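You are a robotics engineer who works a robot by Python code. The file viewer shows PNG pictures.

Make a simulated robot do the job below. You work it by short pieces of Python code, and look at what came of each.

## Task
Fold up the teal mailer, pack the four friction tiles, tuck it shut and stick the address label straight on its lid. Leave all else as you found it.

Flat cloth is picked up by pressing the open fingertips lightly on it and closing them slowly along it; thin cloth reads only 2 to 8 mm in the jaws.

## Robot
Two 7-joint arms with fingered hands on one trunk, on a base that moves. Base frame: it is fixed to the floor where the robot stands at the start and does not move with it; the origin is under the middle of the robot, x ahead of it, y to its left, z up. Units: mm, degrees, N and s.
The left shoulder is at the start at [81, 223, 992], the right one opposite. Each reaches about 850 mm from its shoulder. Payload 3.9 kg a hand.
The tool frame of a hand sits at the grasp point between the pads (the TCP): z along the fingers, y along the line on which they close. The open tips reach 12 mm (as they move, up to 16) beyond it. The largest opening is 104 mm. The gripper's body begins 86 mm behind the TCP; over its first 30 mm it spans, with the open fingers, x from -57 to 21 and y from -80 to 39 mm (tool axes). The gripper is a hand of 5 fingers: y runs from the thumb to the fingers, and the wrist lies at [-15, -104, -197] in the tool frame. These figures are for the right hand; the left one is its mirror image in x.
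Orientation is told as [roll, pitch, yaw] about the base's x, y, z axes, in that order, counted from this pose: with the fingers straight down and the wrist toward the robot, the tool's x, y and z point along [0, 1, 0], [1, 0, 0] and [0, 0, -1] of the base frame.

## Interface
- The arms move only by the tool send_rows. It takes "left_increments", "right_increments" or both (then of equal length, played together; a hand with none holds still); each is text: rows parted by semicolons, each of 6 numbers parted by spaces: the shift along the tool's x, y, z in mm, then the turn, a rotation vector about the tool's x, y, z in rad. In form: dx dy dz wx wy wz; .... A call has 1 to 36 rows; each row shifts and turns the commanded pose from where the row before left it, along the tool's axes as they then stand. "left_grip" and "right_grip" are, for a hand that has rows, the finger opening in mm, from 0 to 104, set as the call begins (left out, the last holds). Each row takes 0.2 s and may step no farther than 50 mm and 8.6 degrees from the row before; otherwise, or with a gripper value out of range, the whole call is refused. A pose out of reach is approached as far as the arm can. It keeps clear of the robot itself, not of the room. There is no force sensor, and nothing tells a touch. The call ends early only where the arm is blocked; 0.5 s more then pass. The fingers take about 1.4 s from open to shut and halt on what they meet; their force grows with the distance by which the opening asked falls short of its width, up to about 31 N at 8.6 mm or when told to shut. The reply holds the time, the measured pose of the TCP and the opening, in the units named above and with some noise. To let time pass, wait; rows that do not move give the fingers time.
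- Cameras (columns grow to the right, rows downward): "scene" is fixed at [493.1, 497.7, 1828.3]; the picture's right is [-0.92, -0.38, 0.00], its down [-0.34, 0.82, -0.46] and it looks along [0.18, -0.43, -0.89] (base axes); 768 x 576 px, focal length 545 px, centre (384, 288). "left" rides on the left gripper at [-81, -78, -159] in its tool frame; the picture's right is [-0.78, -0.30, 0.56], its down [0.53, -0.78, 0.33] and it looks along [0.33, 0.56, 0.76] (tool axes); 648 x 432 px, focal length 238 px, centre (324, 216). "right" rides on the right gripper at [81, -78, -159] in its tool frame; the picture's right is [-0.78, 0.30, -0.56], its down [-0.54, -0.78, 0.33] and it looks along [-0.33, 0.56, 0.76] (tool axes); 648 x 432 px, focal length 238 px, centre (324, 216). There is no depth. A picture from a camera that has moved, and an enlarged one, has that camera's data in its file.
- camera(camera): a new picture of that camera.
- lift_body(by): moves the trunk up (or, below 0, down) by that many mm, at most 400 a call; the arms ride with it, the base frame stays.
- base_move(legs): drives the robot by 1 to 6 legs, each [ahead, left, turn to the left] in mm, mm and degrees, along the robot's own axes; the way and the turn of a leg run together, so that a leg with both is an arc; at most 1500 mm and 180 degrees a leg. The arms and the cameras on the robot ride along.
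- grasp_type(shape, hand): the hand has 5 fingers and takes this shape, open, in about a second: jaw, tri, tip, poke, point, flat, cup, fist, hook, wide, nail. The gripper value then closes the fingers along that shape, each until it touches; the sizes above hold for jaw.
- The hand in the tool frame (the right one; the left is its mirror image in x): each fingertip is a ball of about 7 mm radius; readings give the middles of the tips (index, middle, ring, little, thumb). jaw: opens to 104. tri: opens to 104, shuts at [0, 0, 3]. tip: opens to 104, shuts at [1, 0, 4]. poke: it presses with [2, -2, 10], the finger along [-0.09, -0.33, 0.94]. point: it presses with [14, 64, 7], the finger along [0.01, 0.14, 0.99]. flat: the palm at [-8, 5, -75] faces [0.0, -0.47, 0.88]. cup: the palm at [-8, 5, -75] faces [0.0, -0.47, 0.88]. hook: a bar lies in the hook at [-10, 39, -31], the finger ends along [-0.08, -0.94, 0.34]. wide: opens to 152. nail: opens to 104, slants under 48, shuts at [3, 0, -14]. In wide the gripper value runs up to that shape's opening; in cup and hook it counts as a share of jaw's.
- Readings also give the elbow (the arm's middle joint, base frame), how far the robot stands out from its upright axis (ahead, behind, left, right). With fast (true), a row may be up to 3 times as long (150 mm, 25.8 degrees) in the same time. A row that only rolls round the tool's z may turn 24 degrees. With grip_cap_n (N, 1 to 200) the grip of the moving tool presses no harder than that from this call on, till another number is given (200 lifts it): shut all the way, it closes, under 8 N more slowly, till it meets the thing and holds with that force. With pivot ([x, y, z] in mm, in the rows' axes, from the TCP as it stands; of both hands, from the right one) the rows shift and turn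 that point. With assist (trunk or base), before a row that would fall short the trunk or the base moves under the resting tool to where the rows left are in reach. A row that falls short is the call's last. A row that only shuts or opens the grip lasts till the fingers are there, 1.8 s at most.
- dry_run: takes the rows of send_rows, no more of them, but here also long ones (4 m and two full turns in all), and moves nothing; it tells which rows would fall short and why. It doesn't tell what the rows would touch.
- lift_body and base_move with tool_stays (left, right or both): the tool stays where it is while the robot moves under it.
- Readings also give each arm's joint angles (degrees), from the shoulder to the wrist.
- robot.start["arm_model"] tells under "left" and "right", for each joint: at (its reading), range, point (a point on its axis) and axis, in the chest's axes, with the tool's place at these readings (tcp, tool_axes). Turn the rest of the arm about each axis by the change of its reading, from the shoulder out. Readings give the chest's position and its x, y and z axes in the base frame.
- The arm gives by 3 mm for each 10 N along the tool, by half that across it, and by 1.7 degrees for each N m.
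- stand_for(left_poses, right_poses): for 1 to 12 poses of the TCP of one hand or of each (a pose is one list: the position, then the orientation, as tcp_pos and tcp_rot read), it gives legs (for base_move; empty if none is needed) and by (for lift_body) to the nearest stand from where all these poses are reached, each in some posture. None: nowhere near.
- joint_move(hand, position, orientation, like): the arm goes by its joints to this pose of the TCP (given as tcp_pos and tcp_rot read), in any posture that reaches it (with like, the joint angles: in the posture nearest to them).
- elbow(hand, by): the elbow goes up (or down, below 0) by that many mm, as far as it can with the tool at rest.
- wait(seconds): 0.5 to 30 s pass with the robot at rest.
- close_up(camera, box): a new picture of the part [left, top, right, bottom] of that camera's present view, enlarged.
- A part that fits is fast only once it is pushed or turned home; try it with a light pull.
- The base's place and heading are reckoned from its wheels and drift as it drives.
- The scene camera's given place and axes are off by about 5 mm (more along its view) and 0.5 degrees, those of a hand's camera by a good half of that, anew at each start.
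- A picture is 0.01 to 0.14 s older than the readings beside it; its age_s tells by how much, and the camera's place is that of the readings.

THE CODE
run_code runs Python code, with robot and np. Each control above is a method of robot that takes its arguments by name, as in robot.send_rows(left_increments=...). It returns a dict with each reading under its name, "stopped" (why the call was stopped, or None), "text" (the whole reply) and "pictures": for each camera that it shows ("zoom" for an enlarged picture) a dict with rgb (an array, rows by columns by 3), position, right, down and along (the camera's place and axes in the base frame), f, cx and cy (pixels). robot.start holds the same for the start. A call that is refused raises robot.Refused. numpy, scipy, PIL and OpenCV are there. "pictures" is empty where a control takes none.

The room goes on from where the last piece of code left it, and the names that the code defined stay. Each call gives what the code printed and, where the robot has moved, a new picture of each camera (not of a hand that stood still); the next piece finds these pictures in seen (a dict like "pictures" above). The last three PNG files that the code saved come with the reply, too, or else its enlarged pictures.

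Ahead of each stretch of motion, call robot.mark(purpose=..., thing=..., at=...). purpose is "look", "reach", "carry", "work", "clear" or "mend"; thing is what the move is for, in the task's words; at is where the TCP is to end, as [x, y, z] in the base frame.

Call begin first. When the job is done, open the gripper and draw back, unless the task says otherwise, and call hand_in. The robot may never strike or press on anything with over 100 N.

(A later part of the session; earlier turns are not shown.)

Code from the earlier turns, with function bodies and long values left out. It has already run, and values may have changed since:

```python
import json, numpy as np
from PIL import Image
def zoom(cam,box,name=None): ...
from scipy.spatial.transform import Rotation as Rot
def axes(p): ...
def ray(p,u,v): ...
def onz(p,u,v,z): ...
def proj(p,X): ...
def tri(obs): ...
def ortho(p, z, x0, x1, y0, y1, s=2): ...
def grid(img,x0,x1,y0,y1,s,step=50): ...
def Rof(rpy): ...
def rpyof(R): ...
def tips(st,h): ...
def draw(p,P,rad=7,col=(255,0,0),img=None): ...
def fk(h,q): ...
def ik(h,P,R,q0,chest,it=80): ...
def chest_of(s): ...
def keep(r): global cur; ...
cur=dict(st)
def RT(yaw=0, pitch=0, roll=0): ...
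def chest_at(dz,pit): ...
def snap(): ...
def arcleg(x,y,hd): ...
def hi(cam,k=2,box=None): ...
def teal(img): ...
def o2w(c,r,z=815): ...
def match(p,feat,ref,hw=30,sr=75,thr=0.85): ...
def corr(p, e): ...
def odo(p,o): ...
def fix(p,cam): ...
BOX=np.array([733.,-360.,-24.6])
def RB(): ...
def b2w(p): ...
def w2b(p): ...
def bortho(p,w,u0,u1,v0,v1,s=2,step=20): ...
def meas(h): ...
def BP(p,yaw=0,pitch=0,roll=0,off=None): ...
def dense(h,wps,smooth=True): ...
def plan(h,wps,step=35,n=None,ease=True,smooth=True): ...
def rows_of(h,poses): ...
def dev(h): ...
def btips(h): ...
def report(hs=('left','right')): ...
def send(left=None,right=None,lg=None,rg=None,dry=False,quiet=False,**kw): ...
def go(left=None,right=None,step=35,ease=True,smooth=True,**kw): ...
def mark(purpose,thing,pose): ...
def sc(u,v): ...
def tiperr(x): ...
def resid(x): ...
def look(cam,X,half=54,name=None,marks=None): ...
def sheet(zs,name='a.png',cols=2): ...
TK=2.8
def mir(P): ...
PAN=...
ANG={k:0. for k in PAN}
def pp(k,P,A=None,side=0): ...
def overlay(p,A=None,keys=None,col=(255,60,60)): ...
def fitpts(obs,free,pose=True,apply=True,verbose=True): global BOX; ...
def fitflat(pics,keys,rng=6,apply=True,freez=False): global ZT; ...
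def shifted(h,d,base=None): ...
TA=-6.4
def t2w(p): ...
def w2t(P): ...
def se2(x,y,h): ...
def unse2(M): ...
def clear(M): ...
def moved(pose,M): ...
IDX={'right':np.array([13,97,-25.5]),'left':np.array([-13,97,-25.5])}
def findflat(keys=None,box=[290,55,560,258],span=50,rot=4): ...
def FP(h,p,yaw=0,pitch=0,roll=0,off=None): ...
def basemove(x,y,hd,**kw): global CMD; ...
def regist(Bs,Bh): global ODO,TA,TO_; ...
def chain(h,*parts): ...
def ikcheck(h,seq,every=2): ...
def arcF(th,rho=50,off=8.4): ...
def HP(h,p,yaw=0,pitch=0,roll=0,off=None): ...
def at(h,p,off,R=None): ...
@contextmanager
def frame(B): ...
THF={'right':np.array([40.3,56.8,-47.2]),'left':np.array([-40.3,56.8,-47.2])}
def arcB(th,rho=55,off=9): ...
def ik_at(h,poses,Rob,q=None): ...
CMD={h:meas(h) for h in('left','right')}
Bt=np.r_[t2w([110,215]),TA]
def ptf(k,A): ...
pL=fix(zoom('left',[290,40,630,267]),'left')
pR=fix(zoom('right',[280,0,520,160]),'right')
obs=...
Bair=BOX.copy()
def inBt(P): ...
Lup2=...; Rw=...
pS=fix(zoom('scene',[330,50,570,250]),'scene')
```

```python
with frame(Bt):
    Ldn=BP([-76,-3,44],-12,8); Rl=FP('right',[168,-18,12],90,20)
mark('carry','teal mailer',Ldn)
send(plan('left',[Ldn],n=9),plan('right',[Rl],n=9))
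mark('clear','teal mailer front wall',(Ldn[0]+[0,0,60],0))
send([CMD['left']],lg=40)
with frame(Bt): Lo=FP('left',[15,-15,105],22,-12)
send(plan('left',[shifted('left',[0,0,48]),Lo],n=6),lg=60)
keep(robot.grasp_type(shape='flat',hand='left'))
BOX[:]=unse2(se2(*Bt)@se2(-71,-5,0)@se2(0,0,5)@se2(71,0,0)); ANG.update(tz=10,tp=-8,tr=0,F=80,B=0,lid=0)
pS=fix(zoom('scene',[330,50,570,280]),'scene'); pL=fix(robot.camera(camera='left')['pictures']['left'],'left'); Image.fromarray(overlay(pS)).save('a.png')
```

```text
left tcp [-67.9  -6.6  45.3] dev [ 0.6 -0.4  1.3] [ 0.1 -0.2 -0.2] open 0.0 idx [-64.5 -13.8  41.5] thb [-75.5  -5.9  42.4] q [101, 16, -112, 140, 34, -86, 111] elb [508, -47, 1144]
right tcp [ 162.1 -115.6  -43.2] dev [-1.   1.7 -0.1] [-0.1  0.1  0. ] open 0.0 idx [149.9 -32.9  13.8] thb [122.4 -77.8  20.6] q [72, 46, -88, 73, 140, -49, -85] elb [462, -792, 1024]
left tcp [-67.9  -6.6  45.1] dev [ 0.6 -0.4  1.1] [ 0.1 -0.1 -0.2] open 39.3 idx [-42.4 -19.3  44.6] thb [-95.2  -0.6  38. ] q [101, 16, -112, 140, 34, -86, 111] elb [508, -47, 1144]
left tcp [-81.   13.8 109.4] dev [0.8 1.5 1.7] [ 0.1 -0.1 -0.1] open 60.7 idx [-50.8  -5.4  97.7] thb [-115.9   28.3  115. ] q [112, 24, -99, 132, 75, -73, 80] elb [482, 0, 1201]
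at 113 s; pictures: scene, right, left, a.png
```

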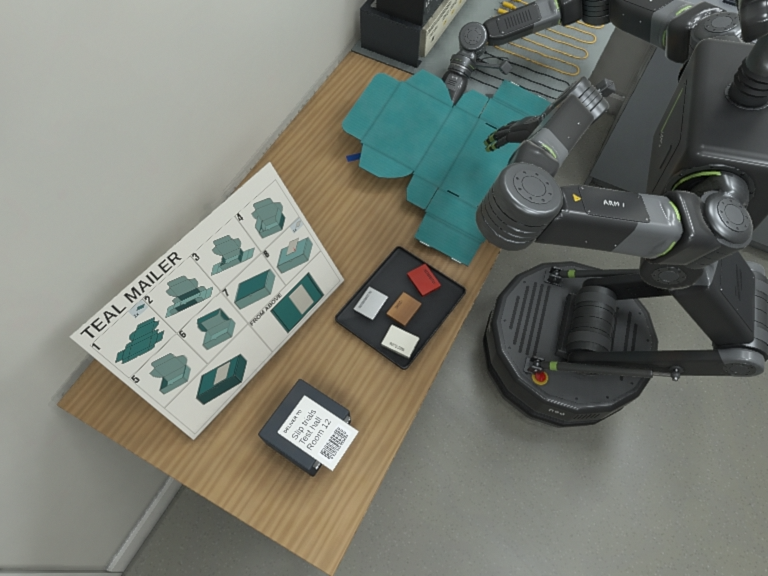

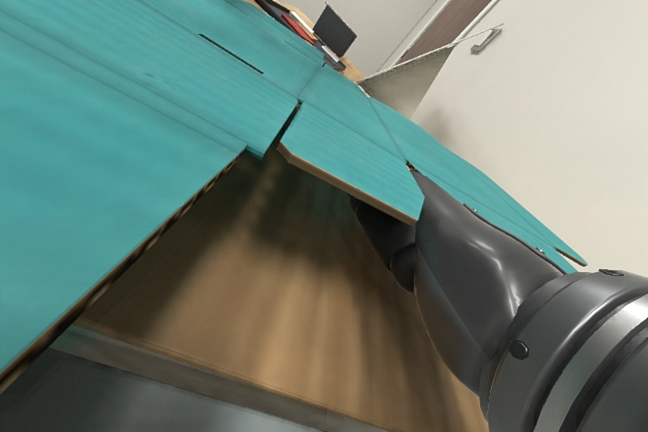

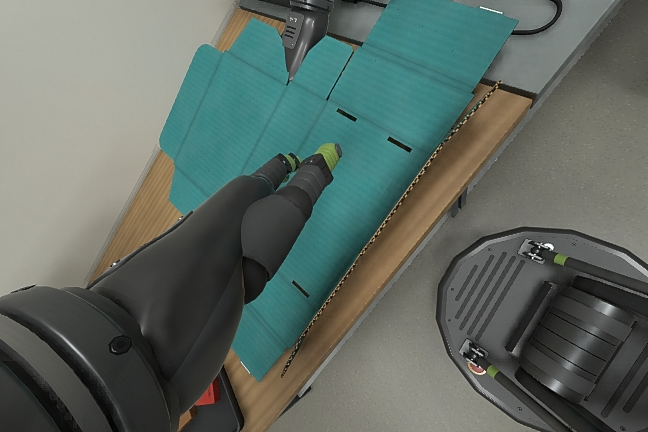

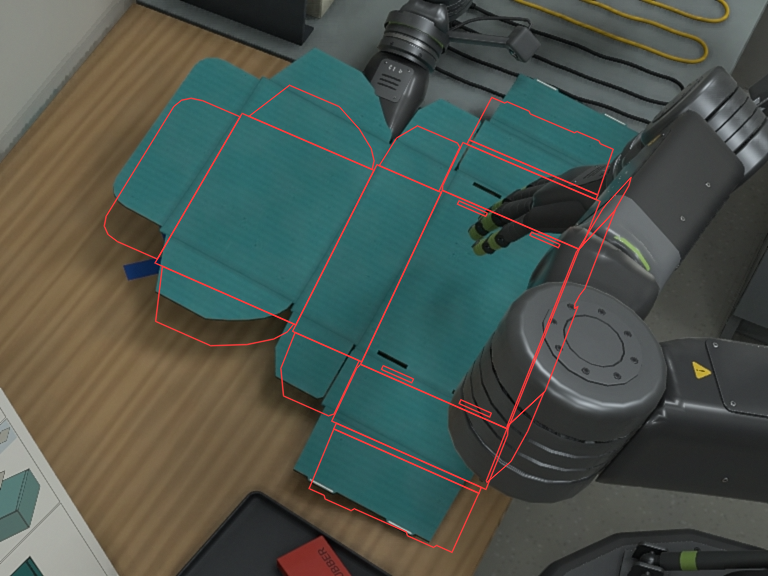

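```python
obs=[(pS,(295,469),'iL',(66,251.6),1),(pS,(431,541),'iL',(-66,251.6),1),(pS,(521,74),'iR',(66,-251.6),1),
(pS,(378,352),'base',(52.5,106.7),1),(pS,(474,183),'base',(52.5,-106.7),1),(pS,(157,291),'dL',(251.5,159.7),1),(pS,(315,48),'dR',(251.5,-159.7),1),
(pS,(161,229),'lid',(278.3,102),1),(pS,(260,78),'lid',(278.3,-102),1),(pS,(292,305),'B',(139,104),1),(pS,(392,138),'B',(139,-104),1),(pS,(441,100),'eBR',(120.5,-177),1),(pS,(277,377),'eBL',(120.5,177),1),
(pL,(519,20),'iR',(-66,-251.6),1),(pL,(337,109),'base',(52.5,-106.7),1),(pL,(411,150),'base',(-52.5,-106.7),1),(pL,(307,297),'base',(-52.5,106.7),1),(pL,(257,381),'iL',(-66,251.6),1),(pL,(253,19),'dR',(251.5,-159.7),1),(pL,(499,81),'eFR',(-120.5,-177),0),(pL,(282,376),'eFL',(-120.5,177),0),(pL,(429,166),'F',(-138.3,-110),0)]
fitpts(obs,['tz','tp','tr','B','lid','F','eFR','eFL','oL','oR','dR','eBR'])
print(w2t(BOX),BOX[2]-TA); report(); print(btips('right').tolist())
sheet([overlay(pS),overlay(pL)],cols=2)
```

```text
{'tz': np.float64(22.2), 'tp': np.float64(-9.7), 'tr': np.float64(-5.8), 'B': np.float64(3.9), 'lid': np.float64(-5.5), 'F': np.float64(79.0), 'eFR': np.float64(-6.3), 'eFL': np.float64(-7.2), 'oL': np.float64(6.1), 'oR': np.float64(-2.0), 'dR': np.float64(-4.4), 'eBR': np.float64(-7.0)} box [ 577.3 -366.3   -5.3] shift [ 0.3 -4.  -4.4] res [-3.2, -1.0, -2.7, 1.3, 1.4, -1.6, -2.1, 2.3, 0.7, -0.7, -3.3, 1.9, 0.2, 0.6, -2.0, 2.6, 3.5, -3.1, 1.2, -0.8, 2.1, 0.8, -0.0, -0.0, -3.1, 0.1, 0.0, 2.1, -1.9, 1.7, -1.6, 2.6, 2.3, 0.3, 0.9, 3.8, -0.8, 0.1, -0.4, 0.6, -0.1, 0.2, 8.0, -13.0]
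[[110.47893643 212.19638716]] 0.5807721580119392
left tcp [-88.7  20.4 109.1] dev [1.1 1.4 1.4] [-0.1 -0.2  0.1] open 96.1 idx [ -3.6 -26.9 111.9] thb [-49.3 -46.1 143.5] q [112, 24, -99, 132, 75, -73, 80] elb [482, 0, 1201]
right tcp [ 154.6 -108.3  -43.1] dev [-0.8  1.7 -0. ] [-0.2  0.1 -0.1] open 0.0 idx [142.4 -25.5  13.8] thb [114.9 -70.3  20.6] q [73, 46, -88, 74, 140, -49, -85] elb [466, -790, 1024]
[[142.4, -25.5, 13.8], [165.4, -15.9, 11.7], [189.0, -26.3, 7.4], [210.8, -50.8, 17.0], [114.9, -70.3, 20.6]]
at 113 s; pictures: a.png
```

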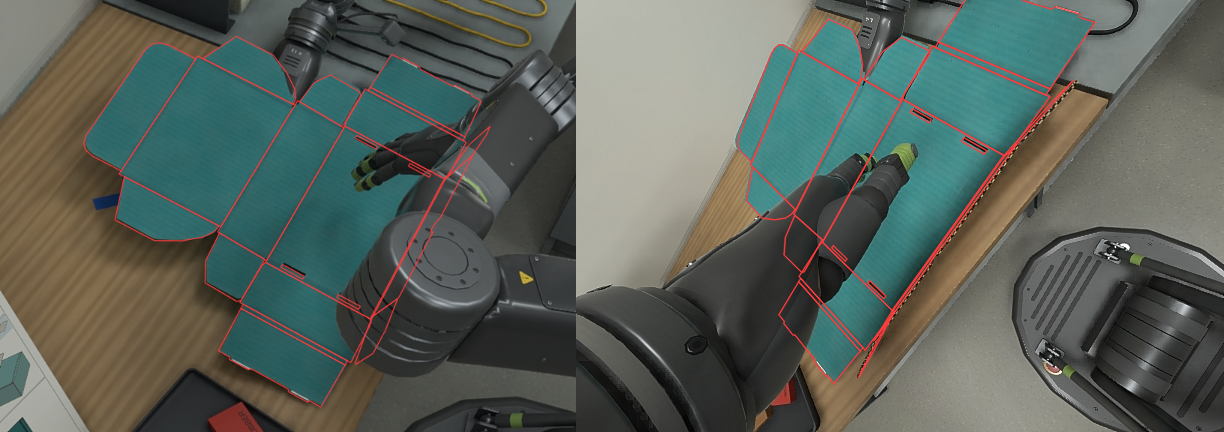

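```python
CMD={h:meas(h) for h in('left','right')}
Lhold=FP('left',[28,-35,-4],20,-14)
R1=FP('right',[128,-72,22],90,20,off=THF['right'])
mark('reach','teal mailer base',Lhold)
send(chain('left',([FP('left',[26,-35,45],20,-14)],3),([Lhold],5)),plan('right',[R1],n=5)); print(btips('left').tolist())
Barc=[FP('right',arcB(t,58,np.interp(t,[30,90],[9,6]))+[0,-72,0],90,20,off=THF['right']) for t in(38,50,62,74,86,97,107,114)]
mark('work','teal mailer back wall',Barc[-1]); send(right=Barc); report(['left']); print(btips('left').tolist(),btips('right').tolist())
ANG.update(tz=0,tp=0,tr=0,oL=0,oR=0,B=105,lid=0,dR=0,eBR=0)
pS=fix(zoom('scene',[370,40,610,280]),'scene'); pL=fix(robot.camera(camera='left')['pictures']['left'],'left'); pR=fix(robot.camera(camera='right')['pictures']['right'],'right'); sheet([overlay(pS),overlay(pL),overlay(pR)],cols=2)
```

```text
left tcp [-77.6  -9.4   7.4] dev [-0.3 -1.   5. ] [-0.5 -2.3  0. ] open 0.1 idx [ 11.4 -54.7  11.2] thb [-30.9 -70.4  41.8] q [100, 16, -109, 126, 56, -71, 90] elb [511, -47, 1134]
right tcp [ 168.2 -110.3  -42.9] dev [-0.1 -1.1 -1.1] [ 0.3 -0.2 -0.1] open 0.0 idx [154.8 -28.2  14.6] thb [127.7 -73.4  20.9] q [73, 44, -86, 69, 140, -52, -87] elb [470, -782, 1024]
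[[11.4, -54.7, 11.2], [34.0, -37.0, 10.5], [29.5, -13.3, 12.1], [13.8, 15.6, 25.5], [-30.9, -70.4, 41.8]]
right tcp [  93.8 -109.7   -5.6] dev [ 0.3 -0.5  1.4] [ 0.3 -0.  -0.4] open 0.0 idx [ 81.1 -27.5  52. ] thb [ 50.4 -73.3  60.4] q [75, 56, -89, 93, 135, -42, -75] elb [432, -830, 1051]
left tcp [-77.3 -12.3   8. ] dev [-0.  -3.9  5.6] [-0.8 -2.6 -0.7] open 0.1 idx [ 11.1 -58.8  12.5] thb [-31.7 -73.7  43. ] q [100, 16, -109, 126, 56, -70, 89] elb [510, -44, 1138]
[[11.1, -58.8, 12.5], [25.8, -41.1, 6.9], [27.4, -16.6, 11.7], [16.2, 10.9, 26.7], [-31.7, -73.7, 43.0]] [[81.1, -27.5, 52.0], [104.1, -17.7, 50.0], [127.7, -28.0, 45.7], [149.6, -52.4, 55.1], [50.4, -73.3, 60.4]]
at 117 s; pictures: scene, right, left, a.png
```

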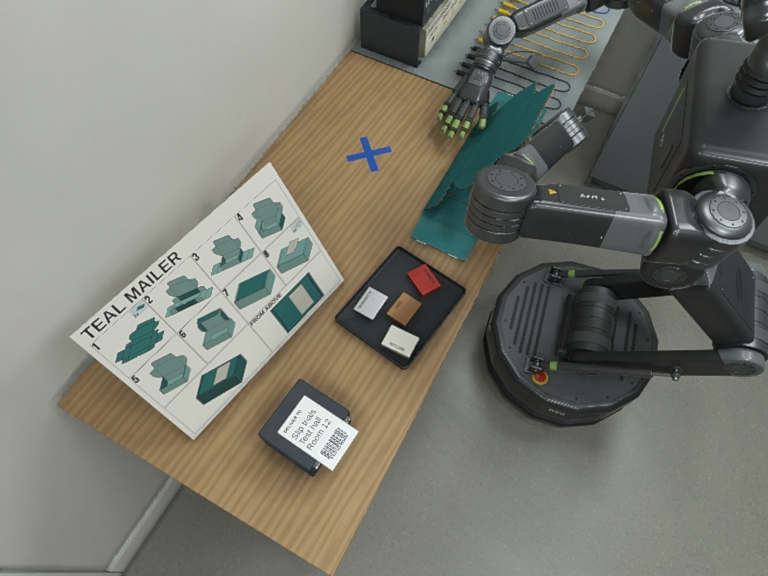

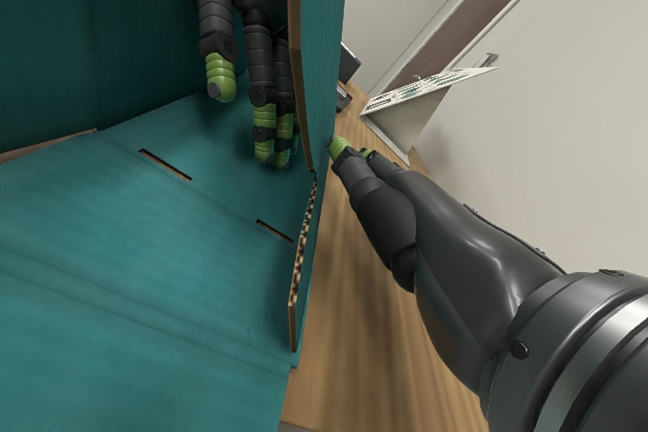

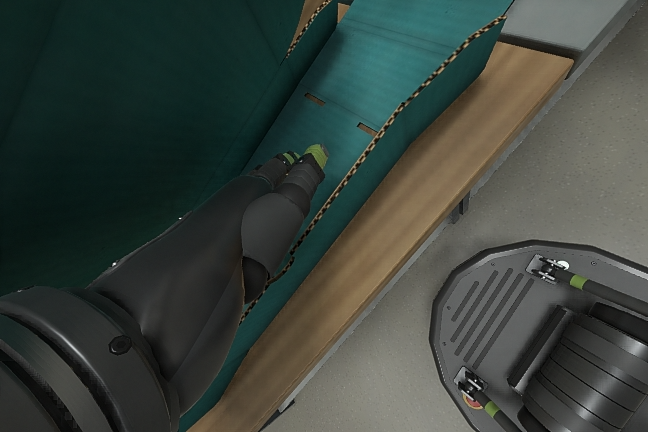

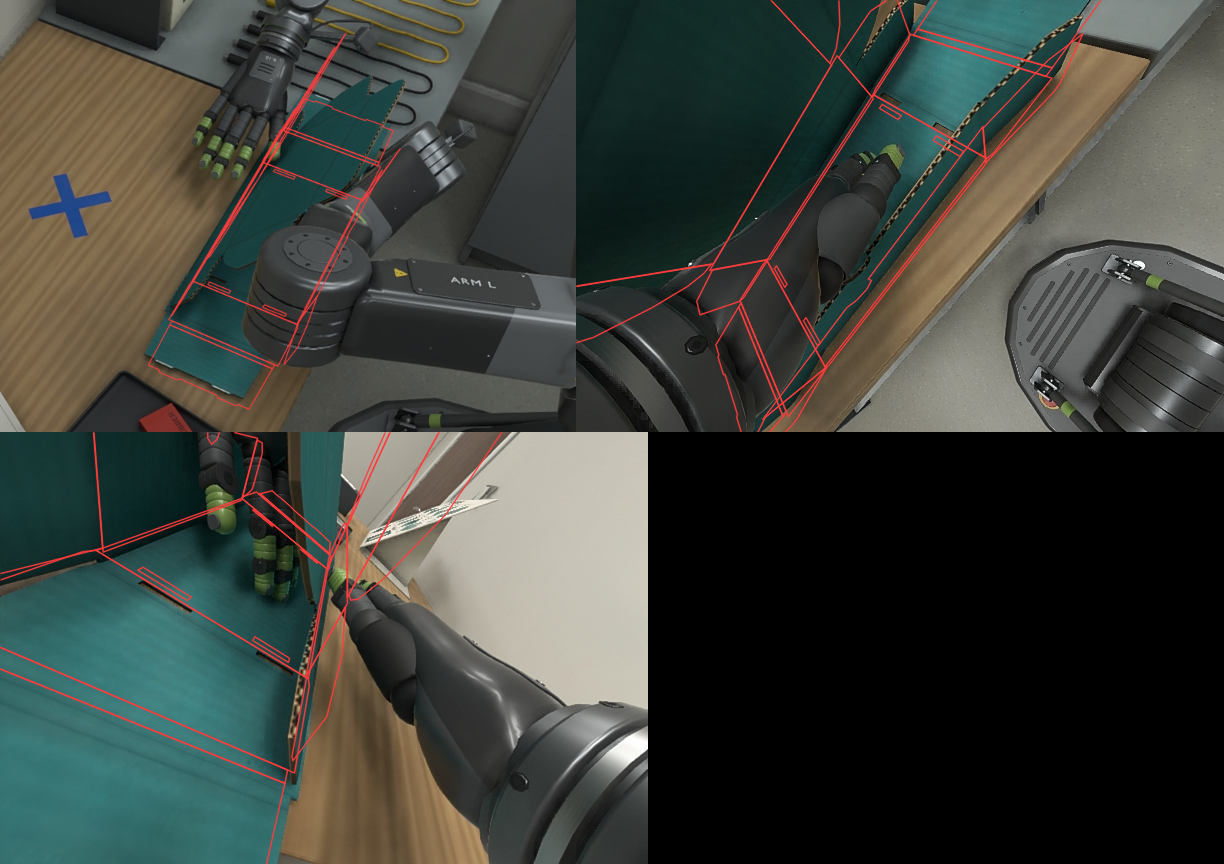

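```python
obs=[(pS,(145*768/576,355*768/576),'iL',(66,251.6),1),(pS,(244*768/576,397*768/576),'iL',(-66,251.6),1),
(pR,(139,151),'base',(-52.5,-106.7),1),(pR,(191,179),'base',(-23,-106.7),1),(pR,(257,221),'base',(23,-106.7),1),(pR,(291,367),'oR',(73,-180.3),1),
(pL,(305,94),'base',(52.5,-106.7),1),(pL,(326,103),'base',(23,-106.7),1),(pL,(359,123),'base',(-23,-106.7),1),
(pR,(291,306),'eBR',(120.5,-177),0),(pR,(316,176),'B',(139,-110),0),(pL,(403,105),'F',(-138.3,-110),0),(pL,(505,18),'eFR',(-120.5,-177),0)]
fitpts(obs,['B','eBR','F','eFR']); print(w2t(BOX),BOX[2]-TA,btips('left').tolist(),btips('right')[4])
z=fix(zoom('scene',[450,50,578,146]),'scene'); sheet([overlay(pR),overlay(z)])
```

```text
{'B': np.float64(125.5), 'eBR': np.float64(0.9), 'F': np.float64(80.2), 'eFR': np.float64(-7.3)} box [ 584.  -377.3   -6.1] shift [  6.7 -11.   -0.9] res [-1.1, -0.8, -0.8, 2.7, 0.7, -0.8, -0.2, 0.9, -0.1, -0.1, 3.9, 0.7, 2.4, 0.6, 0.1, 2.2, 1.5, 1.9, -0.0, 0.1, -0.1, 0.8, 0.5, -0.9, 1.1, -2.0]
[[118.25202706 201.94656871]] -0.2723980716584631 [[4.1, -48.4, 12.5], [18.6, -30.5, 6.9], [19.8, -6.0, 11.7], [8.2, 21.4, 26.7], [-38.4, -63.9, 43.0]] [ 43.6 -62.4  60.4]
at 117 s; pictures: a.png
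```

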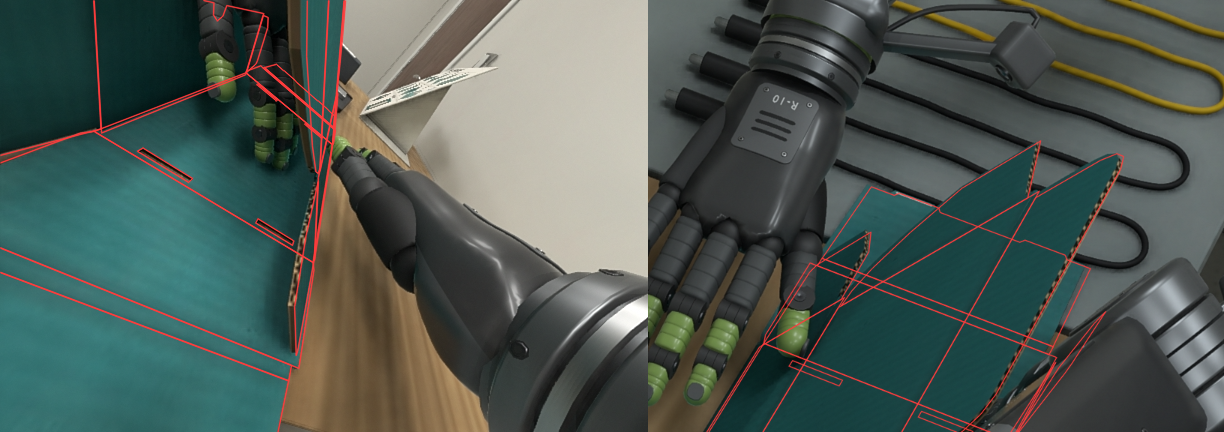

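```python
Barc=[FP('right',arcB(t,r_,o_)+[0,-62,0],90,20,off=THF['right']) for t,r_,o_ in((133,62,9),(141,61,8),(148,60,7),(153,60,6),(156,60,6))]
mark('work','teal mailer back wall',Barc[-1]); send(right=Barc); report(['left']); print(btips('left').tolist(),btips('right').tolist())
ANG.update(B=152,lid=-20)
pS=fix(zoom('scene',[370,40,610,280]),'scene'); pL=fix(robot.camera(camera='left')['pictures']['left'],'left'); pR=fix(robot.camera(camera='right')['pictures']['right'],'right'); sheet([overlay(pL),overlay(pR)],cols=2)
```

```text
right tcp [  63.4 -100.3  -20.9] dev [ 4.2 -1.  11.6] [ 1.8  1.7 -0.8] open 0.0 idx [ 53.  -19.5  39.2] thb [ 30.3 -62.9  49.9] q [72, 59, -90, 97, 137, -38, -77] elb [416, -842, 1045]
left tcp [-84.6  -2.9   8.3] dev [ 0.4 -3.5  5.9] [-0.8 -2.6 -0.8] open 0.1 idx [  4.4 -48.2  12.8] thb [-38.1 -63.6  43.3] q [100, 16, -109, 126, 56, -70, 89] elb [507, -45, 1135]
[[4.4, -48.2, 12.8], [19.8, -29.9, 6.4], [20.2, -5.8, 12.0], [6.9, 21.2, 26.7], [-38.1, -63.6, 43.3]] [[53.0, -19.5, 39.2], [75.9, -9.9, 36.8], [98.2, -20.0, 32.0], [121.4, -45.0, 39.6], [30.3, -62.9, 49.9]]
at 119 s; pictures: scene, right, a.png
```

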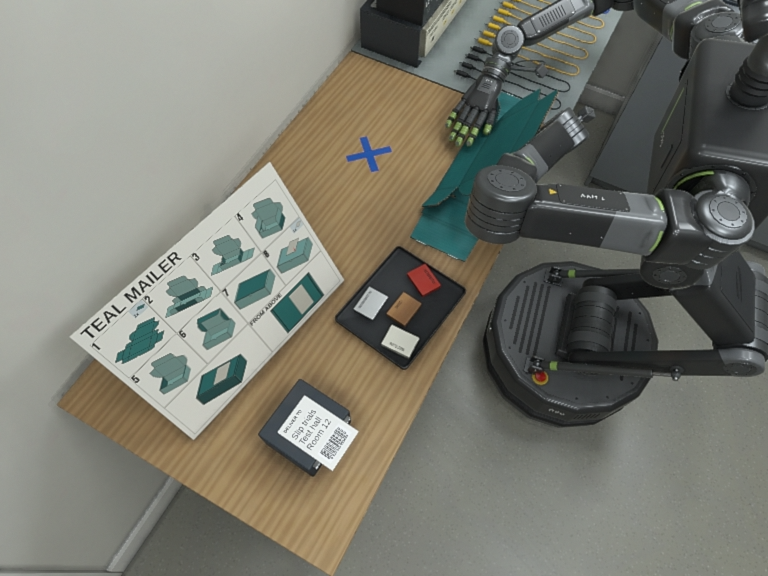

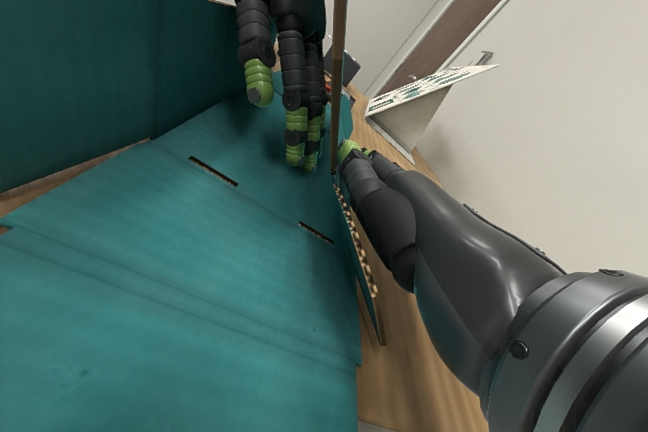

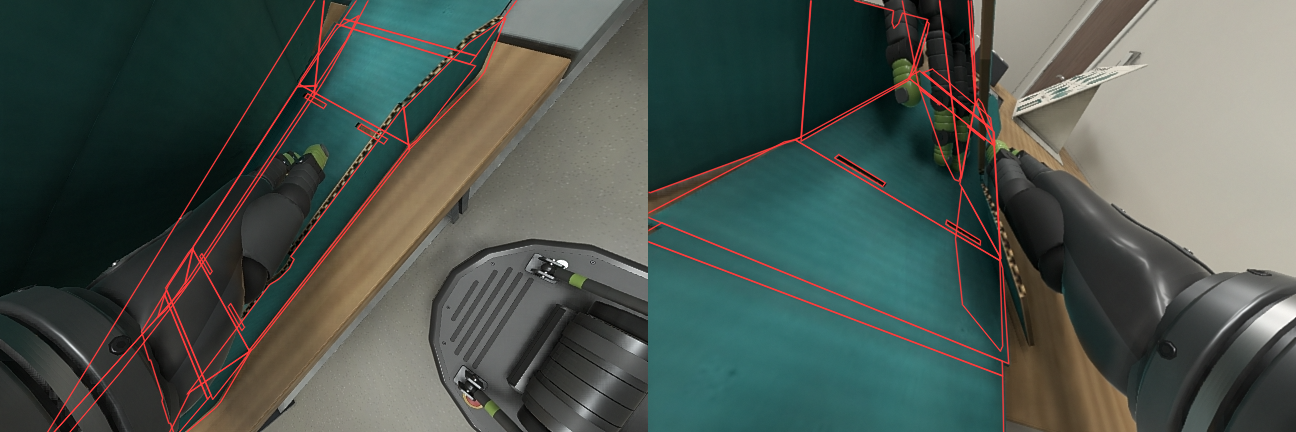

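```python
Rb=[FP('right',arcB(t,58,11)+[0,v_,0],90,20,off=THF['right']) for t,v_ in((135,-62),(110,-64),(85,-68),(62,-80))]+[FP('right',[125,-150,42],88,17,off=THF['right']),FP('right',[122,-235,52],80,8,off=THF['right'])]
mark('clear','teal mailer back wall',Rb[-1]); go(right=Rb,step=24)
ANG.update(B=70,lid=-3,eBR=-5,eBL=-5)
pS=fix(zoom('scene',[340,40,600,280]),'scene'); pL=fix(robot.camera(camera='left')['pictures']['left'],'left'); pR=fix(robot.camera(camera='right')['pictures']['right'],'right'); sheet([overlay(pL),overlay(pR)],cols=2); Image.fromarray(overlay(pS)).save('b.png')
```

```text
right tcp [ 153.6 -291.4   -0.8] dev [ 0.5 -0.5  1.8] [ 0.2 -0.4  0.1] open 0.0 idx [ 156.1 -198.2   38.3] thb [ 122.1 -235.    53.4] q [81, 66, -91, 76, 134, -58, -79] elb [394, -863, 1079]
at 123 s; pictures: scene, right, a.png, b.png
```

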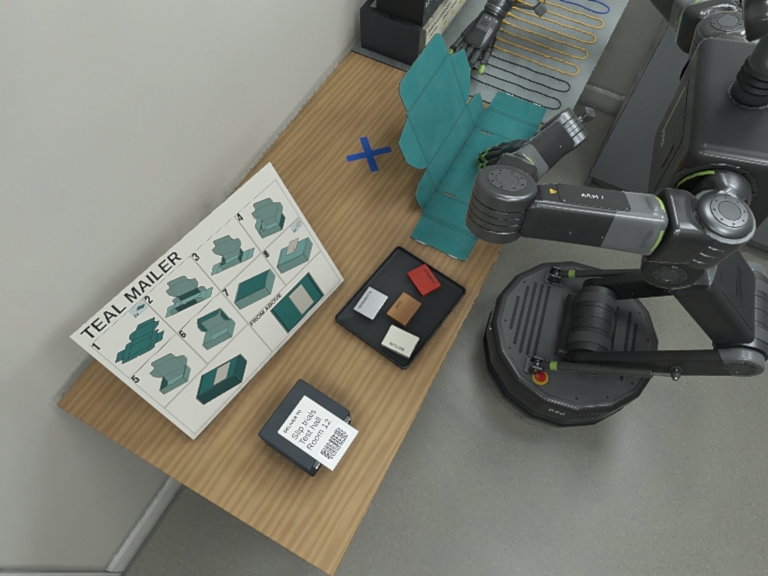

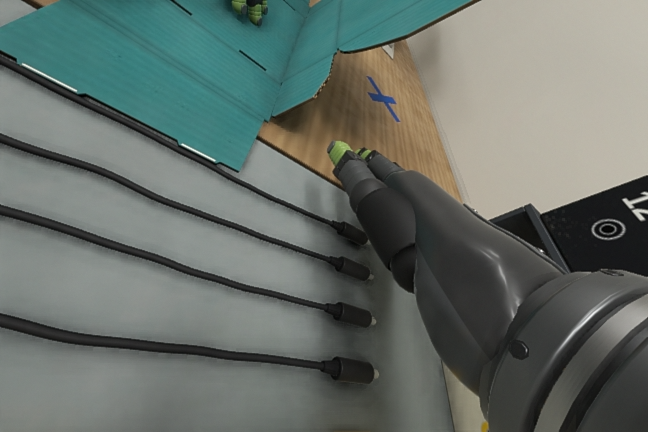

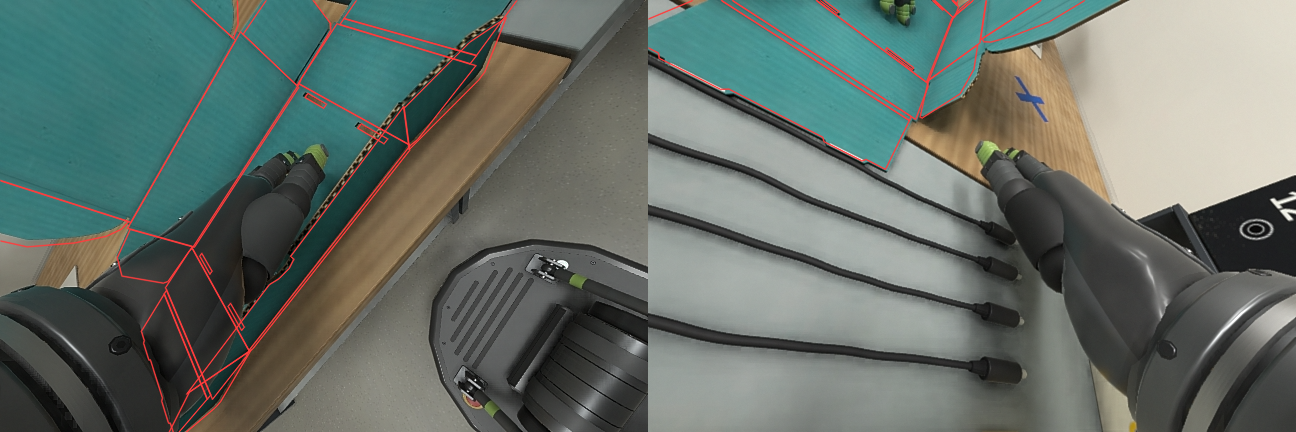

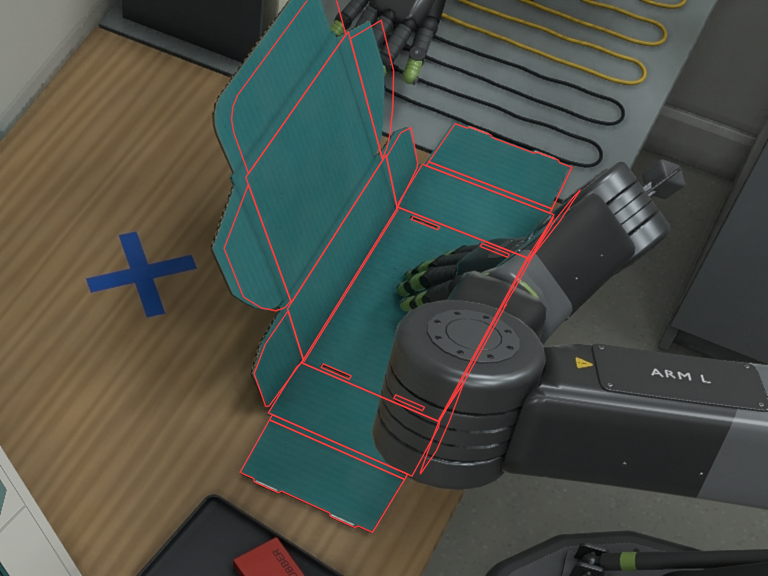

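```python
obs=[(pS,(241,472),'iL',(66,251.6),1),(pS,(373,532),'iL',(-66,251.6),1),(pS,(455,124),'iR',(66,-251.6),1),(pS,(572,167),'iR',(-66,-251.6),1),
(pS,(214,246),'dL',(251.5,159.7),1),(pS,(231,178),'lid',(278.3,102),1),(pS,(286,307),'B',(139,104),1),(pS,(383,158),'B',(139,-104),1),(pS,(252,375),'eBL',(120.5,177),1),
(pR,(238,171),'iR',(66,-251.6),1),(pR,(338,52),'B',(139,-104),0),(pR,(314,98),'eBR',(120.5,-177),0),(pR,(240,51),'base',(23,-106.7),1),(pR,(265,70),'base',(52.5,-106.7),1)]
fitpts(obs,['B','lid','eBR','eBL','dL']); ANG['dR']=ANG['dL']=0; ANG['tuck']=-2; ANG['F']=81; print(w2t(BOX),BOX[2]-TA)
DF=np.array([0,.882,.471])
def handcaps(h,shape,o=0):
    C=[]
    if shape=='flat':
        for nm,t,L,xb in(('idx',(13,97,-25.5),85,10),('mid',(-11,106.4,-19.9),92,-11),('ring',(-33,97,-23),85,-30),('lit',(-55,75,-36),68,-49)):
            t=np.array(t,float); b=t-L*DF; b[0]=xb; C+= [(nm,t,b,7.5,9.5),('palm',b,np.array([-15+(xb+18)*.5,-45,-112.]),12,16)]
        C+=[('thb',np.array([40.,57,-47]),np.array([22.,-25,-92]),8.5,15)]
    else:
        y=o/2+7
        for nm,x,z,xb,ym,zm in(('idx',6,4,10,22,-65),('mid',-11,4,-11,25,-63),('ring',-27,0,-30,22,-63),('lit',-42,-13,-49,15,-68)):
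            t=np.array([x,y,z],float); m=np.array([xb,ym,zm],float); s=o/104; pip=np.array([(x+xb)/2,26*(1-s)+50*s,z-32.]); dip=t+(pip-t)*0.45
            C+=[(nm,t,pip,7.5,9),(nm+'2',pip,m,9,9.5),('palm',m,np.array([-15+(xb+18)*.5,-45,-112.]),12,16)]
        ip=np.array([0,-y-8*(1-o/104),-20.]); C+=[('thb',np.array([0,-y-1,3.]),ip,8,9),('thb2',ip,np.array([-3,-52,-90.]),9,16)]
    C+=[('wrist',np.array([-15,-62,-141.]),np.array([-15,-104,-197.]),36,44),('cam',np.array([84,-84,-167.]),np.array([84,-84,-167.]),24,24),('camarm',np.array([84,-84,-167.]),np.array([10,-85,-175.]),9,9)]
    P=[];Rr=[];N=[]
    for nm,a,b,r0,r1 in C:
        n=max(1,int(np.linalg.norm(b-a)/5))
        for s in np.linspace(0,1,n+1): P.append(a+(b-a)*s);Rr.append(r0+(r1-r0)*s);N.append(nm)
    P=np.array(P)
    if h=='left': P[:,0]*=-1
    return P,np.array(Rr),np.array(N)
from matplotlib.path import Path as MPath
def paneldist(k,Q,A):
    R,t=ptf(k,A); q=(Q-t)@R; poly=np.array(PAN[k][3],float); a=poly; b=np.roll(poly,-1,0); d=b-a
    s=np.clip(np.einsum('nmk,mk->nm',q[:,None,:2]-a[None],d)/np.sum(d*d,1),0,1); de=np.linalg.norm(q[:,None,:2]-a[None]-s[...,None]*d[None],axis=2).min(1)
    de[MPath(poly).contains_points(q[:,:2])]=0
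    return np.hypot(de,np.maximum(abs(q[:,2]-TK/2)-TK/2,0))
def clearance(h,shape,pose,A=None,o=0,thr=8):
    A=A or ANG; P,Rr,N=handcaps(h,shape,o); Q=w2b(pose[0]+P@pose[1].T); out=[]
    for k in PAN:
        d=paneldist(k,Q,A)-Rr; i=d.argmin()
        if d[i]<thr: out.append('%s:%s %.0f'%(k,N[i],d[i]))
    d=Q[:,2]-Rr; i=d.argmin()
    if d[i]<thr: out.append('table:%s %.0f'%(N[i],d[i]))
    return out
def handgap(pl,sl,ol,pr,sr,orr):
    a,ra,na=handcaps('left',sl,ol); b,rb,nb=handcaps('right',sr,orr); a=pl[0]+a@pl[1].T; b=pr[0]+b@pr[1].T
    D=np.linalg.norm(a[:,None]-b[None],axis=2)-ra[:,None]-rb[None]; i,j=np.unravel_index(D.argmin(),D.shape); return round(D[i,j]),str(na[i]),str(nb[j])
def earpt(k,phi,r,hh,off):
    A=dict(ANG); A[k]=phi; R,t=ptf(k,A); sv=1 if k[2]=='L' else -1; su=1 if k[1]=='B' else -1
    return R@np.array([su*(71.3+hh),sv*(110+r),TK/2-off])+t,A
def earpath(h,k,spec):
    out=[]
    for phi,r,hh,off,yaw,pit,roll in spec:
        c,A=earpt(k,phi,r,hh,off); pose=FP(h,c,yaw,pit,roll,off=IDX[h]); out.append(pose)
        print(phi,c.round(),clearance(h,'flat',pose,A))
    return out
specB=[(-8,48,40,20,35,-30,0),(-5,46,40,8,35,-30,0),(20,44,40,8,35,-30,0),(45,42,42,8,35,-30,0),(70,40,42,8,35,-30,0),(95,40,42,8,30,-30,0),(120,40,42,8,20,-28,0),(145,42,42,8,10,-25,0)]
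EBR=earpath('right','eBR',specB)
ANG_=dict(ANG); ANG['eBR']=75
specF=[(-8,45,42,20,10,-35,0),(-5,42,42,8,10,-35,0),(20,40,42,8,15,-35,0),(45,40,42,8,20,-38,0),(70,40,42,8,20,-40,0),(95,40,42,8,20,-40,0),(120,42,44,8,15,-40,0),(145,44,46,8,10,-40,0)]
EFR=earpath('right','eFR',specF); ANG.update(ANG_)
```

```text
{'B': np.float64(65.4), 'lid': np.float64(-2.5), 'eBR': np.float64(-2.9), 'eBL': np.float64(-4.0), 'dL': np.float64(2.8)} box [ 584.  -378.1   -6. ] shift [ 0.  -0.8  0.2] res [-0.0, 0.2, 0.5, -0.1, -0.4, -1.1, -0.4, -0.6, 0.1, 1.1, -0.1, -1.1, -0.3, -3.5, -4.5, 0.0, 0.2, -1.4, 0.3, -0.3, -2.0, -3.6, 0.3, -0.1, -1.5, -1.9, 0.3, -0.8]
[[118.37310222 201.14779012]] -0.11502915563235572
Traceback (most recent call last):
  File "code69", line 26, in <module>
    from matplotlib.path import Path as MPath
ModuleNotFoundError: No module named 'matplotlib'
at 123 s; pictures: none, as the robot has not moved
```

```python
ANG.update(B=67,lid=-4)
def inpoly(poly,q):
    a=poly[None]; b=np.roll(poly,-1,0)[None]; x=q[:,None,0]; y=q[:,None,1]
    with np.errstate(all='ignore'):
        c=((a[...,1]>y)!=(b[...,1]>y))&(x<(b[...,0]-a[...,0])*(y-a[...,1])/(b[...,1]-a[...,1])+a[...,0])
    return c.sum(1)%2==1
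def paneldist(k,Q,A):
    R,t=ptf(k,A); q=(Q-t)@R; poly=np.array(PAN[k][3],float); a=poly; b=np.roll(poly,-1,0); d=b-a
    s=np.clip(np.einsum('nmk,mk->nm',q[:,None,:2]-a[None],d)/np.sum(d*d,1),0,1); de=np.linalg.norm(q[:,None,:2]-a[None]-s[...,None]*d[None],axis=2).min(1)
    de[inpoly(poly,q[:,:2])]=0
    return np.hypot(de,np.maximum(abs(q[:,2]-TK/2)-TK/2,0))
def clearance(h,shape,pose,A=None,o=0,thr=8):
    A=A or ANG; P,Rr,N=handcaps(h,shape,o); Q=w2b(pose[0]+P@pose[1].T); out=[]
    for k in PAN:
        d=paneldist(k,Q,A)-Rr; i=d.argmin()
        if d[i]<thr: out.append('%s:%s %.0f'%(k,N[i],d[i]))
    d=Q[:,2]-Rr; i=d.argmin()
    if d[i]<thr: out.append('table:%s %.0f'%(N[i],d[i]))
    return out
def handgap(pl,sl,ol,pr,sr,orr):
    a,ra,na=handcaps('left',sl,ol); b,rb,nb=handcaps('right',sr,orr); a=pl[0]+a@pl[1].T; b=pr[0]+b@pr[1].T
    D=np.linalg.norm(a[:,None]-b[None],axis=2)-ra[:,None]-rb[None]; i,j=np.unravel_index(D.argmin(),D.shape); return round(D[i,j]),str(na[i]),str(nb[j])
def earpt(k,phi,r,hh,off):
    A=dict(ANG); A[k]=phi; R,t=ptf(k,A); sv=1 if k[2]=='L' else -1; su=1 if k[1]=='B' else -1
    return R@np.array([su*(71.3+hh),sv*(110+r),TK/2-off])+t,A
def earpath(h,k,spec,other=None,show=True):
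    out=[]
    for phi,r,hh,off,yaw,pit,roll in spec:
        c,A=earpt(k,phi,r,hh,off); pose=FP(h,c,yaw,pit,roll,off=IDX[h]); out.append(pose)
        g='' if other is None else (handgap(other,'flat',0,pose,'flat',0) if h=='right' else handgap(pose,'flat',0,other,'flat',0))
        if show: print(phi,c.round(),clearance(h,'flat',pose,A),g)
    return out
Lhold=FP('left',[18,50,-2],45,-22); print('hold',clearance('left','flat',Lhold))
specB=[(-4,48,40,20,45,-30,0),(-3,46,40,8,45,-30,0),(20,44,40,8,45,-30,0),(45,42,42,8,45,-30,0),(70,40,42,8,42,-30,0),(95,40,42,8,35,-30,0),(120,40,42,8,25,-28,0),(145,42,42,8,15,-25,0)]
EBR=earpath('right','eBR',specB,Lhold)
ANG_=dict(ANG); ANG['eBR']=75
specF=[(-8,45,42,20,10,-35,0),(-5,42,42,8,10,-35,0),(20,40,42,8,15,-35,0),(45,40,42,8,20,-38,0),(70,40,42,8,20,-40,0),(95,40,42,8,20,-40,0),(120,42,44,8,15,-40,0),(145,44,46,8,10,-40,0)]
EFR=earpath('right','eFR',specF,Lhold); ANG.update(ANG_)
```

```text
hold ['base:mid -8', 'table:mid -10']
-4 [ 108. -156.   29.] ['eBR:idx -6'] (199, 'idx', 'thb')
-3 [  96. -156.   34.] ['eBR:idx -8'] (196, 'idx', 'thb')
20 [  80. -154.   41.] ['eBR:idx -8'] (193, 'idx', 'thb')
45 [  66. -145.   49.] ['eBR:idx -5'] (185, 'thb', 'thb')
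70 [  56. -131.   54.] ['eBR:idx -1'] (168, 'thb', 'thb')
95 [  50. -114.   56.] ['eBR:idx -1'] (148, 'thb', 'thb')
120 [ 52. -97.  55.] ['eBR:idx -1'] (121, 'cam', 'cam')
145 [ 60. -80.  52.] ['B:mid 7', 'eBR:idx -1'] (93, 'cam', 'cam')
-8 [-104. -152.   39.] ['eFR:mid 1'] (129, 'cam', 'cam')
-5 [ -89. -151.   41.] ['eFR:mid -8'] (126, 'cam', 'cam')
20 [ -72. -150.   44.] ['eFR:mid -2'] (131, 'cam', 'cam')
45 [ -56. -144.   46.] ['eFR:idx -1'] (129, 'cam', 'cam')
70 [ -43. -131.   48.] ['eFR:idx -1'] (117, 'cam', 'cam')
95 [ -38. -114.   49.] ['eFR:idx -1'] (104, 'cam', 'cam')
120 [-38. -96.  51.] ['eFR:idx -1'] (85, 'cam', 'cam')
145 [-47. -79.  52.] ['eFR:idx -3'] (67, 'cam', 'cam')
at 123 s; pictures: none, as the robot has not moved
```

```python
def JI(h,o): return np.array([6 if h=='right' else -6,o/2+7,4.])
def JT(h,o): return np.array([0,-o/2-8,3.])
def earjaw(h,k,spec,other=None,oshape='flat',oo=0):
    out=[]; w=k[1]; W0=ANG[w]
    for phi,wall,r,hh,off,o,yaw,pit in spec:
        ANG[w]=wall; c,A=earpt(k,phi,r,hh,off); pose=HP(h,c,yaw,pit,0,off=JI(h,o)); out.append(pose)
        g='' if other is None else (handgap(other,oshape,oo,pose,'jaw',o) if h=='right' else handgap(pose,'jaw',o,other,oshape,oo))
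        print(phi,c.round(),'thumb',w2b(pose[0]+pose[1]@JT(h,o)).round(),clearance(h,'jaw',pose,A,o),g)
    ANG[w]=W0; return out
specB=[(-4,67,95,40,24,66,35,-20),(-4,67,50,38,22,66,35,-20),(-3,68,47,36,8,66,35,-20),(22,72,44,33,8,66,35,-16),(48,74,42,30,8,66,35,-10),(74,72,42,26,8,66,33,-4),(100,66,42,23,8,66,28,3),(125,61,42,22,7,66,22,9),(148,58,42,22,6,66,15,12)]
EBR=earjaw('right','eBR',specB,Lhold)
ANG['eBR']=76
specF=[(-7,81,45,32,26,48,18,8),(-5,82,42,32,9,48,18,8),(20,88,40,32,9,48,18,8),(45,88,40,32,8,48,16,6),(70,86,40,32,8,48,12,4),(95,81,40,32,8,48,8,3),(122,77,40,32,8,48,4,3),(148,81,40,32,8,22,0,5)]
EFR=earjaw('right','eFR',specF,Lhold); ANG['eBR']=-3
RobF=se2(*BOX)@se2(-490,-5,0); print(unse2(RobF))
ik_at('right',[EBR[0]],se2(*cur['robot x, y, heading'])); ik_at('right',EBR[::2]+EFR[::2]+EFR[-1:],RobF); ik_at('left',[Lhold],RobF)
```

```text
-4 [ 115. -203.   26.] thumb [  56. -251.   55.] [] (241, 'cam', 'cam')
-4 [ 110. -158.   26.] thumb [  51. -207.   55.] ['dR:palm -8'] (202, 'cam', 'cam')
-3 [  94. -157.   31.] thumb [  36. -205.   60.] ['eBR:idx -4', 'dR:idx2 2'] (192, 'cam', 'cam')
22 [  73. -154.   36.] thumb [  13. -203.   59.] ['eBR:idx -7'] (179, 'cam', 'cam')
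48 [  55. -144.   37.] thumb [  -7. -195.   52.] ['eBR:idx -9'] (167, 'cam', 'cam')
74 [  43. -129.   38.] thumb [ -21. -178.   45.] ['eBR:idx -8'] (150, 'cam', 'cam')
100 [  42. -111.   40.] thumb [ -27. -154.   37.] ['eBR:idx -1'] (126, 'cam', 'cam')
125 [ 48. -92.  39.] thumb [ -24. -127.   28.] ['eBR:idx -2'] (98, 'cam', 'cam')
148 [ 60. -78.  35.] thumb [ -15. -104.   19.] ['base:thb 8', 'eBR:idx -3'] (70, 'cam', 'cam')
-7 [-107. -151.   28.] thumb [-165. -177.   20.] ['eFR:ring 3'] (181, 'cam', 'cam')
-5 [ -88. -151.   31.] thumb [-146. -176.   24.] ['eFR:mid -8'] (170, 'cam', 'cam')
20 [ -67. -151.   34.] thumb [-125. -176.   26.] ['eFR:idx -4'] (160, 'cam', 'cam')
45 [ -50. -144.   34.] thumb [-108. -167.   29.] ['eFR:idx -6'] (138, 'cam', 'cam')
70 [ -39. -131.   36.] thumb [ -99. -150.   32.] ['eFR:idx -6'] (108, 'cam', 'cam')
95 [ -36. -114.   39.] thumb [ -98. -129.   37.] ['eFR:idx -4'] (80, 'cam', 'cam')
122 [-41. -96.  41.] thumb [-104. -106.   39.] ['eFR:idx -1'] (53, 'cam', 'cam')
148 [-49. -80.  37.] thumb [-86. -86.  35.] ['F:thb -1', 'eFR:idx -1'] (29, 'cam', 'cam')
[  96.18945002 -331.93808367   -5.99211293]
right [88, 62, -88, 106, 80, -72, 20] 0 0 [413, -855, 1098]
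right [90, 38, -87, 74, 86, -72, 1] 0 0 [357, -776, 1093]
right [87, 36, -83, 81, 81, -75, 10] 0 0 [363, -766, 1083]
right [82, 46, -79, 100, 72, -68, 20] 0 0 [321, -807, 1066]
right [73, 48, -75, 114, 51, -62, 41] 0 0 [301, -815, 1036]
right [66, 40, -74, 117, 27, -71, 63] 0 0 [322, -780, 996]
right [50, 62, -65, 144, 29, -73, 61] 11 2 [207, -853, 1002]
right [54, 60, -66, 140, 30, -73, 60] 0 0 [221, -849, 1005]
right [65, 51, -72, 133, 35, -81, 67] 0 0 [279, -822, 1011]
right [78, 40, -86, 132, 36, -90, 85] 0 0 [339, -784, 1043]
right [83, 35, -93, 130, 35, -92, 95] 0 0 [363, -761, 1060]
left [89, 42, -93, 110, 77, -71, 25] 0 0 [430, 57, 1091]
at 123 s; pictures: none, as the robot has not moved
```

```python
Lhold=FP('left',[20,58,-2],52,-24); Lhov=FP('left',[20,58,22],52,-24); print('hold',clearance('left','flat',Lhold),clearance('left','flat',Lhov))
specB=[(-4,67,100,38,24,66,45,-14),(-4,67,57,36,22,66,45,-14),(-3,68,55,35,8,66,45,-14),(22,72,51,33,8,66,42,-14),(48,74,46,30,9,66,38,-10),(74,72,43,26,10,66,33,-2),(100,66,42,23,8,66,28,4),(125,61,42,22,7,66,22,9),(148,58,42,22,6,66,15,11)]
EBR=earjaw('right','eBR',specB,Lhold)
RobF=se2(*BOX)@se2(-510,-5,0)
Rpre=(EBR[0][0]+[0,0,22],EBR[0][1]); print(w2b(Rpre[0]), clearance('right','flat',Rpre), clearance('right','jaw',Rpre,o=104))
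Rpre0=HP('right',[70,-275,85],50,-8); print(clearance('right','flat',Rpre0), clearance('right','jaw',Rpre0,o=104))
Ls=plan('left',[shifted('left',[0,0,26]),Lhov],n=8); Rs=plan('right',[Rpre0],n=8)
print([clearance('right','flat',p_) for p_ in Rs],[clearance('left','flat',p_) for p_ in Ls])
send(Ls,Rs,dry=True)
```

```text
hold ['base:mid -8', 'table:mid -10'] []
-4 [ 115. -208.   24.] thumb [  63. -268.   45.] [] (265, 'idx', 'idx')
-4 [ 109. -165.   24.] thumb [  58. -225.   45.] ['eBR:idx2 6', 'dR:palm 6'] (225, 'idx', 'idx')
-3 [  94. -165.   30.] thumb [  43. -224.   50.] ['eBR:idx -7'] (219, 'idx', 'idx')
22 [  70. -160.   36.] thumb [  16. -217.   57.] ['eBR:idx -8'] (207, 'idx', 'idx')
48 [  52. -147.   38.] thumb [  -7. -201.   53.] ['eBR:idx -8'] (191, 'idx', 'idx')
74 [  43. -131.   38.] thumb [ -22. -181.   42.] ['eBR:idx -6'] (173, 'idx', 'idx')
100 [  42. -111.   40.] thumb [ -27. -154.   35.] ['eBR:idx -1'] (147, 'cam', 'cam')
125 [ 48. -92.  39.] thumb [ -24. -127.   28.] ['eBR:idx -2'] (118, 'cam', 'cam')
148 [ 60. -78.  35.] thumb [ -16. -104.   20.] ['eBR:idx -3'] (88, 'cam', 'cam')
[  92.08999297 -239.0847394    59.85693674] [] []
[] []
[[], [], [], [], [], [], [], []] [[], [], [], [], [], [], [], []]
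every row is in reach
left fingertips at the last pose, as now bent (base frame): [[585.0, -329.0, 850.0], [609.0, -323.0, 843.0], [624.0, -305.0, 849.0], [633.0, -279.0, 868.0], [546.0, -321.0, 888.0]]
right fingertips at the last pose, as now bent (base frame): [[687.0, -582.0, 918.0], [709.0, -592.0, 911.0], [716.0, -616.0, 913.0], [719.0, -645.0, 933.0], [642.0, -588.0, 945.0]]
at 123 s; pictures: scene
```

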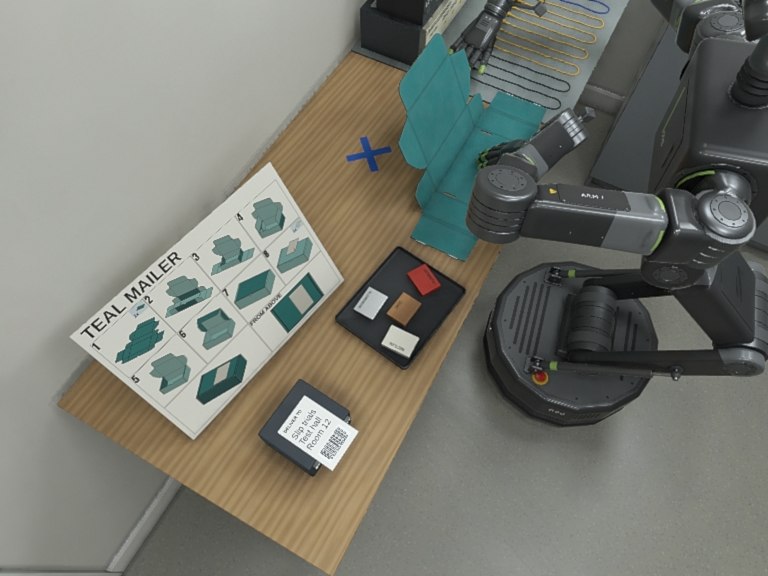

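```python
mark('reach','teal mailer back ear',Rpre)
Rs=plan('right',[Rpre],n=9); Ls=plan('left',[shifted('left',[0,0,26]),Lhov],n=9); print([clearance('right','flat',p_) for p_ in Rs])
send(Ls,Rs); keep(robot.grasp_type(shape='jaw',hand='right'))
basemove(*unse2(RobF),tool_stays='both'); report(); CMD={h:meas(h) for h in('left','right')}
pS=fix(zoom('scene',[340,40,600,280]),'scene'); pL=fix(robot.camera(camera='left')['pictures']['left'],'left'); pR=fix(robot.camera(camera='right')['pictures']['right'],'right'); sheet([overlay(pL),overlay(pR)],cols=2); Image.fromarray(overlay(pS)).save('b.png')
```

```text
[[], [], [], [], [], [], [], [], []]
left tcp [-55.2 134.1  46.2] dev [-1.7 -0.1 -0.9] [ 0.2  0.2 -0.2] open 0.1 idx [-5.1 49.5 28.4] thb [-44.5  53.   65.9] q [107, 37, -109, 118, 89, -63, 18] elb [453, 60, 1166]
right tcp [  92.3 -238.2   58.9] dev [ 0.3  0.8 -1. ] [ 0.3 -0.   0.1] open 0.0 idx [ 153.6 -157.8   60.6] thb [ 111.  -162.3   90.7] q [102, 68, -102, 109, 88, -61, 6] elb [390, -868, 1127]
stopped None [75.4, -327.6, -6.0]
left tcp [-54.5 134.5  45.9] dev [-1.   0.3 -1.2] [ 0.2  0.2 -0.3] open 0.1 idx [-4.4 49.8 28.1] thb [-43.9  53.4  65.6] q [106, 39, -109, 103, 93, -64, 11] elb [420, 47, 1164]
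right tcp [  90.6 -237.8   59. ] dev [-1.5  1.3 -0.9] [ 0.4 -0.1 -0.2] open 103.0 idx [ 124.  -196.3   42.2] thb [  48.3 -278.4   70.3] q [98, 40, -99, 71, 101, -62, -16] elb [334, -780, 1129]
at 130 s; pictures: scene, right, left, a.png, b.png
```

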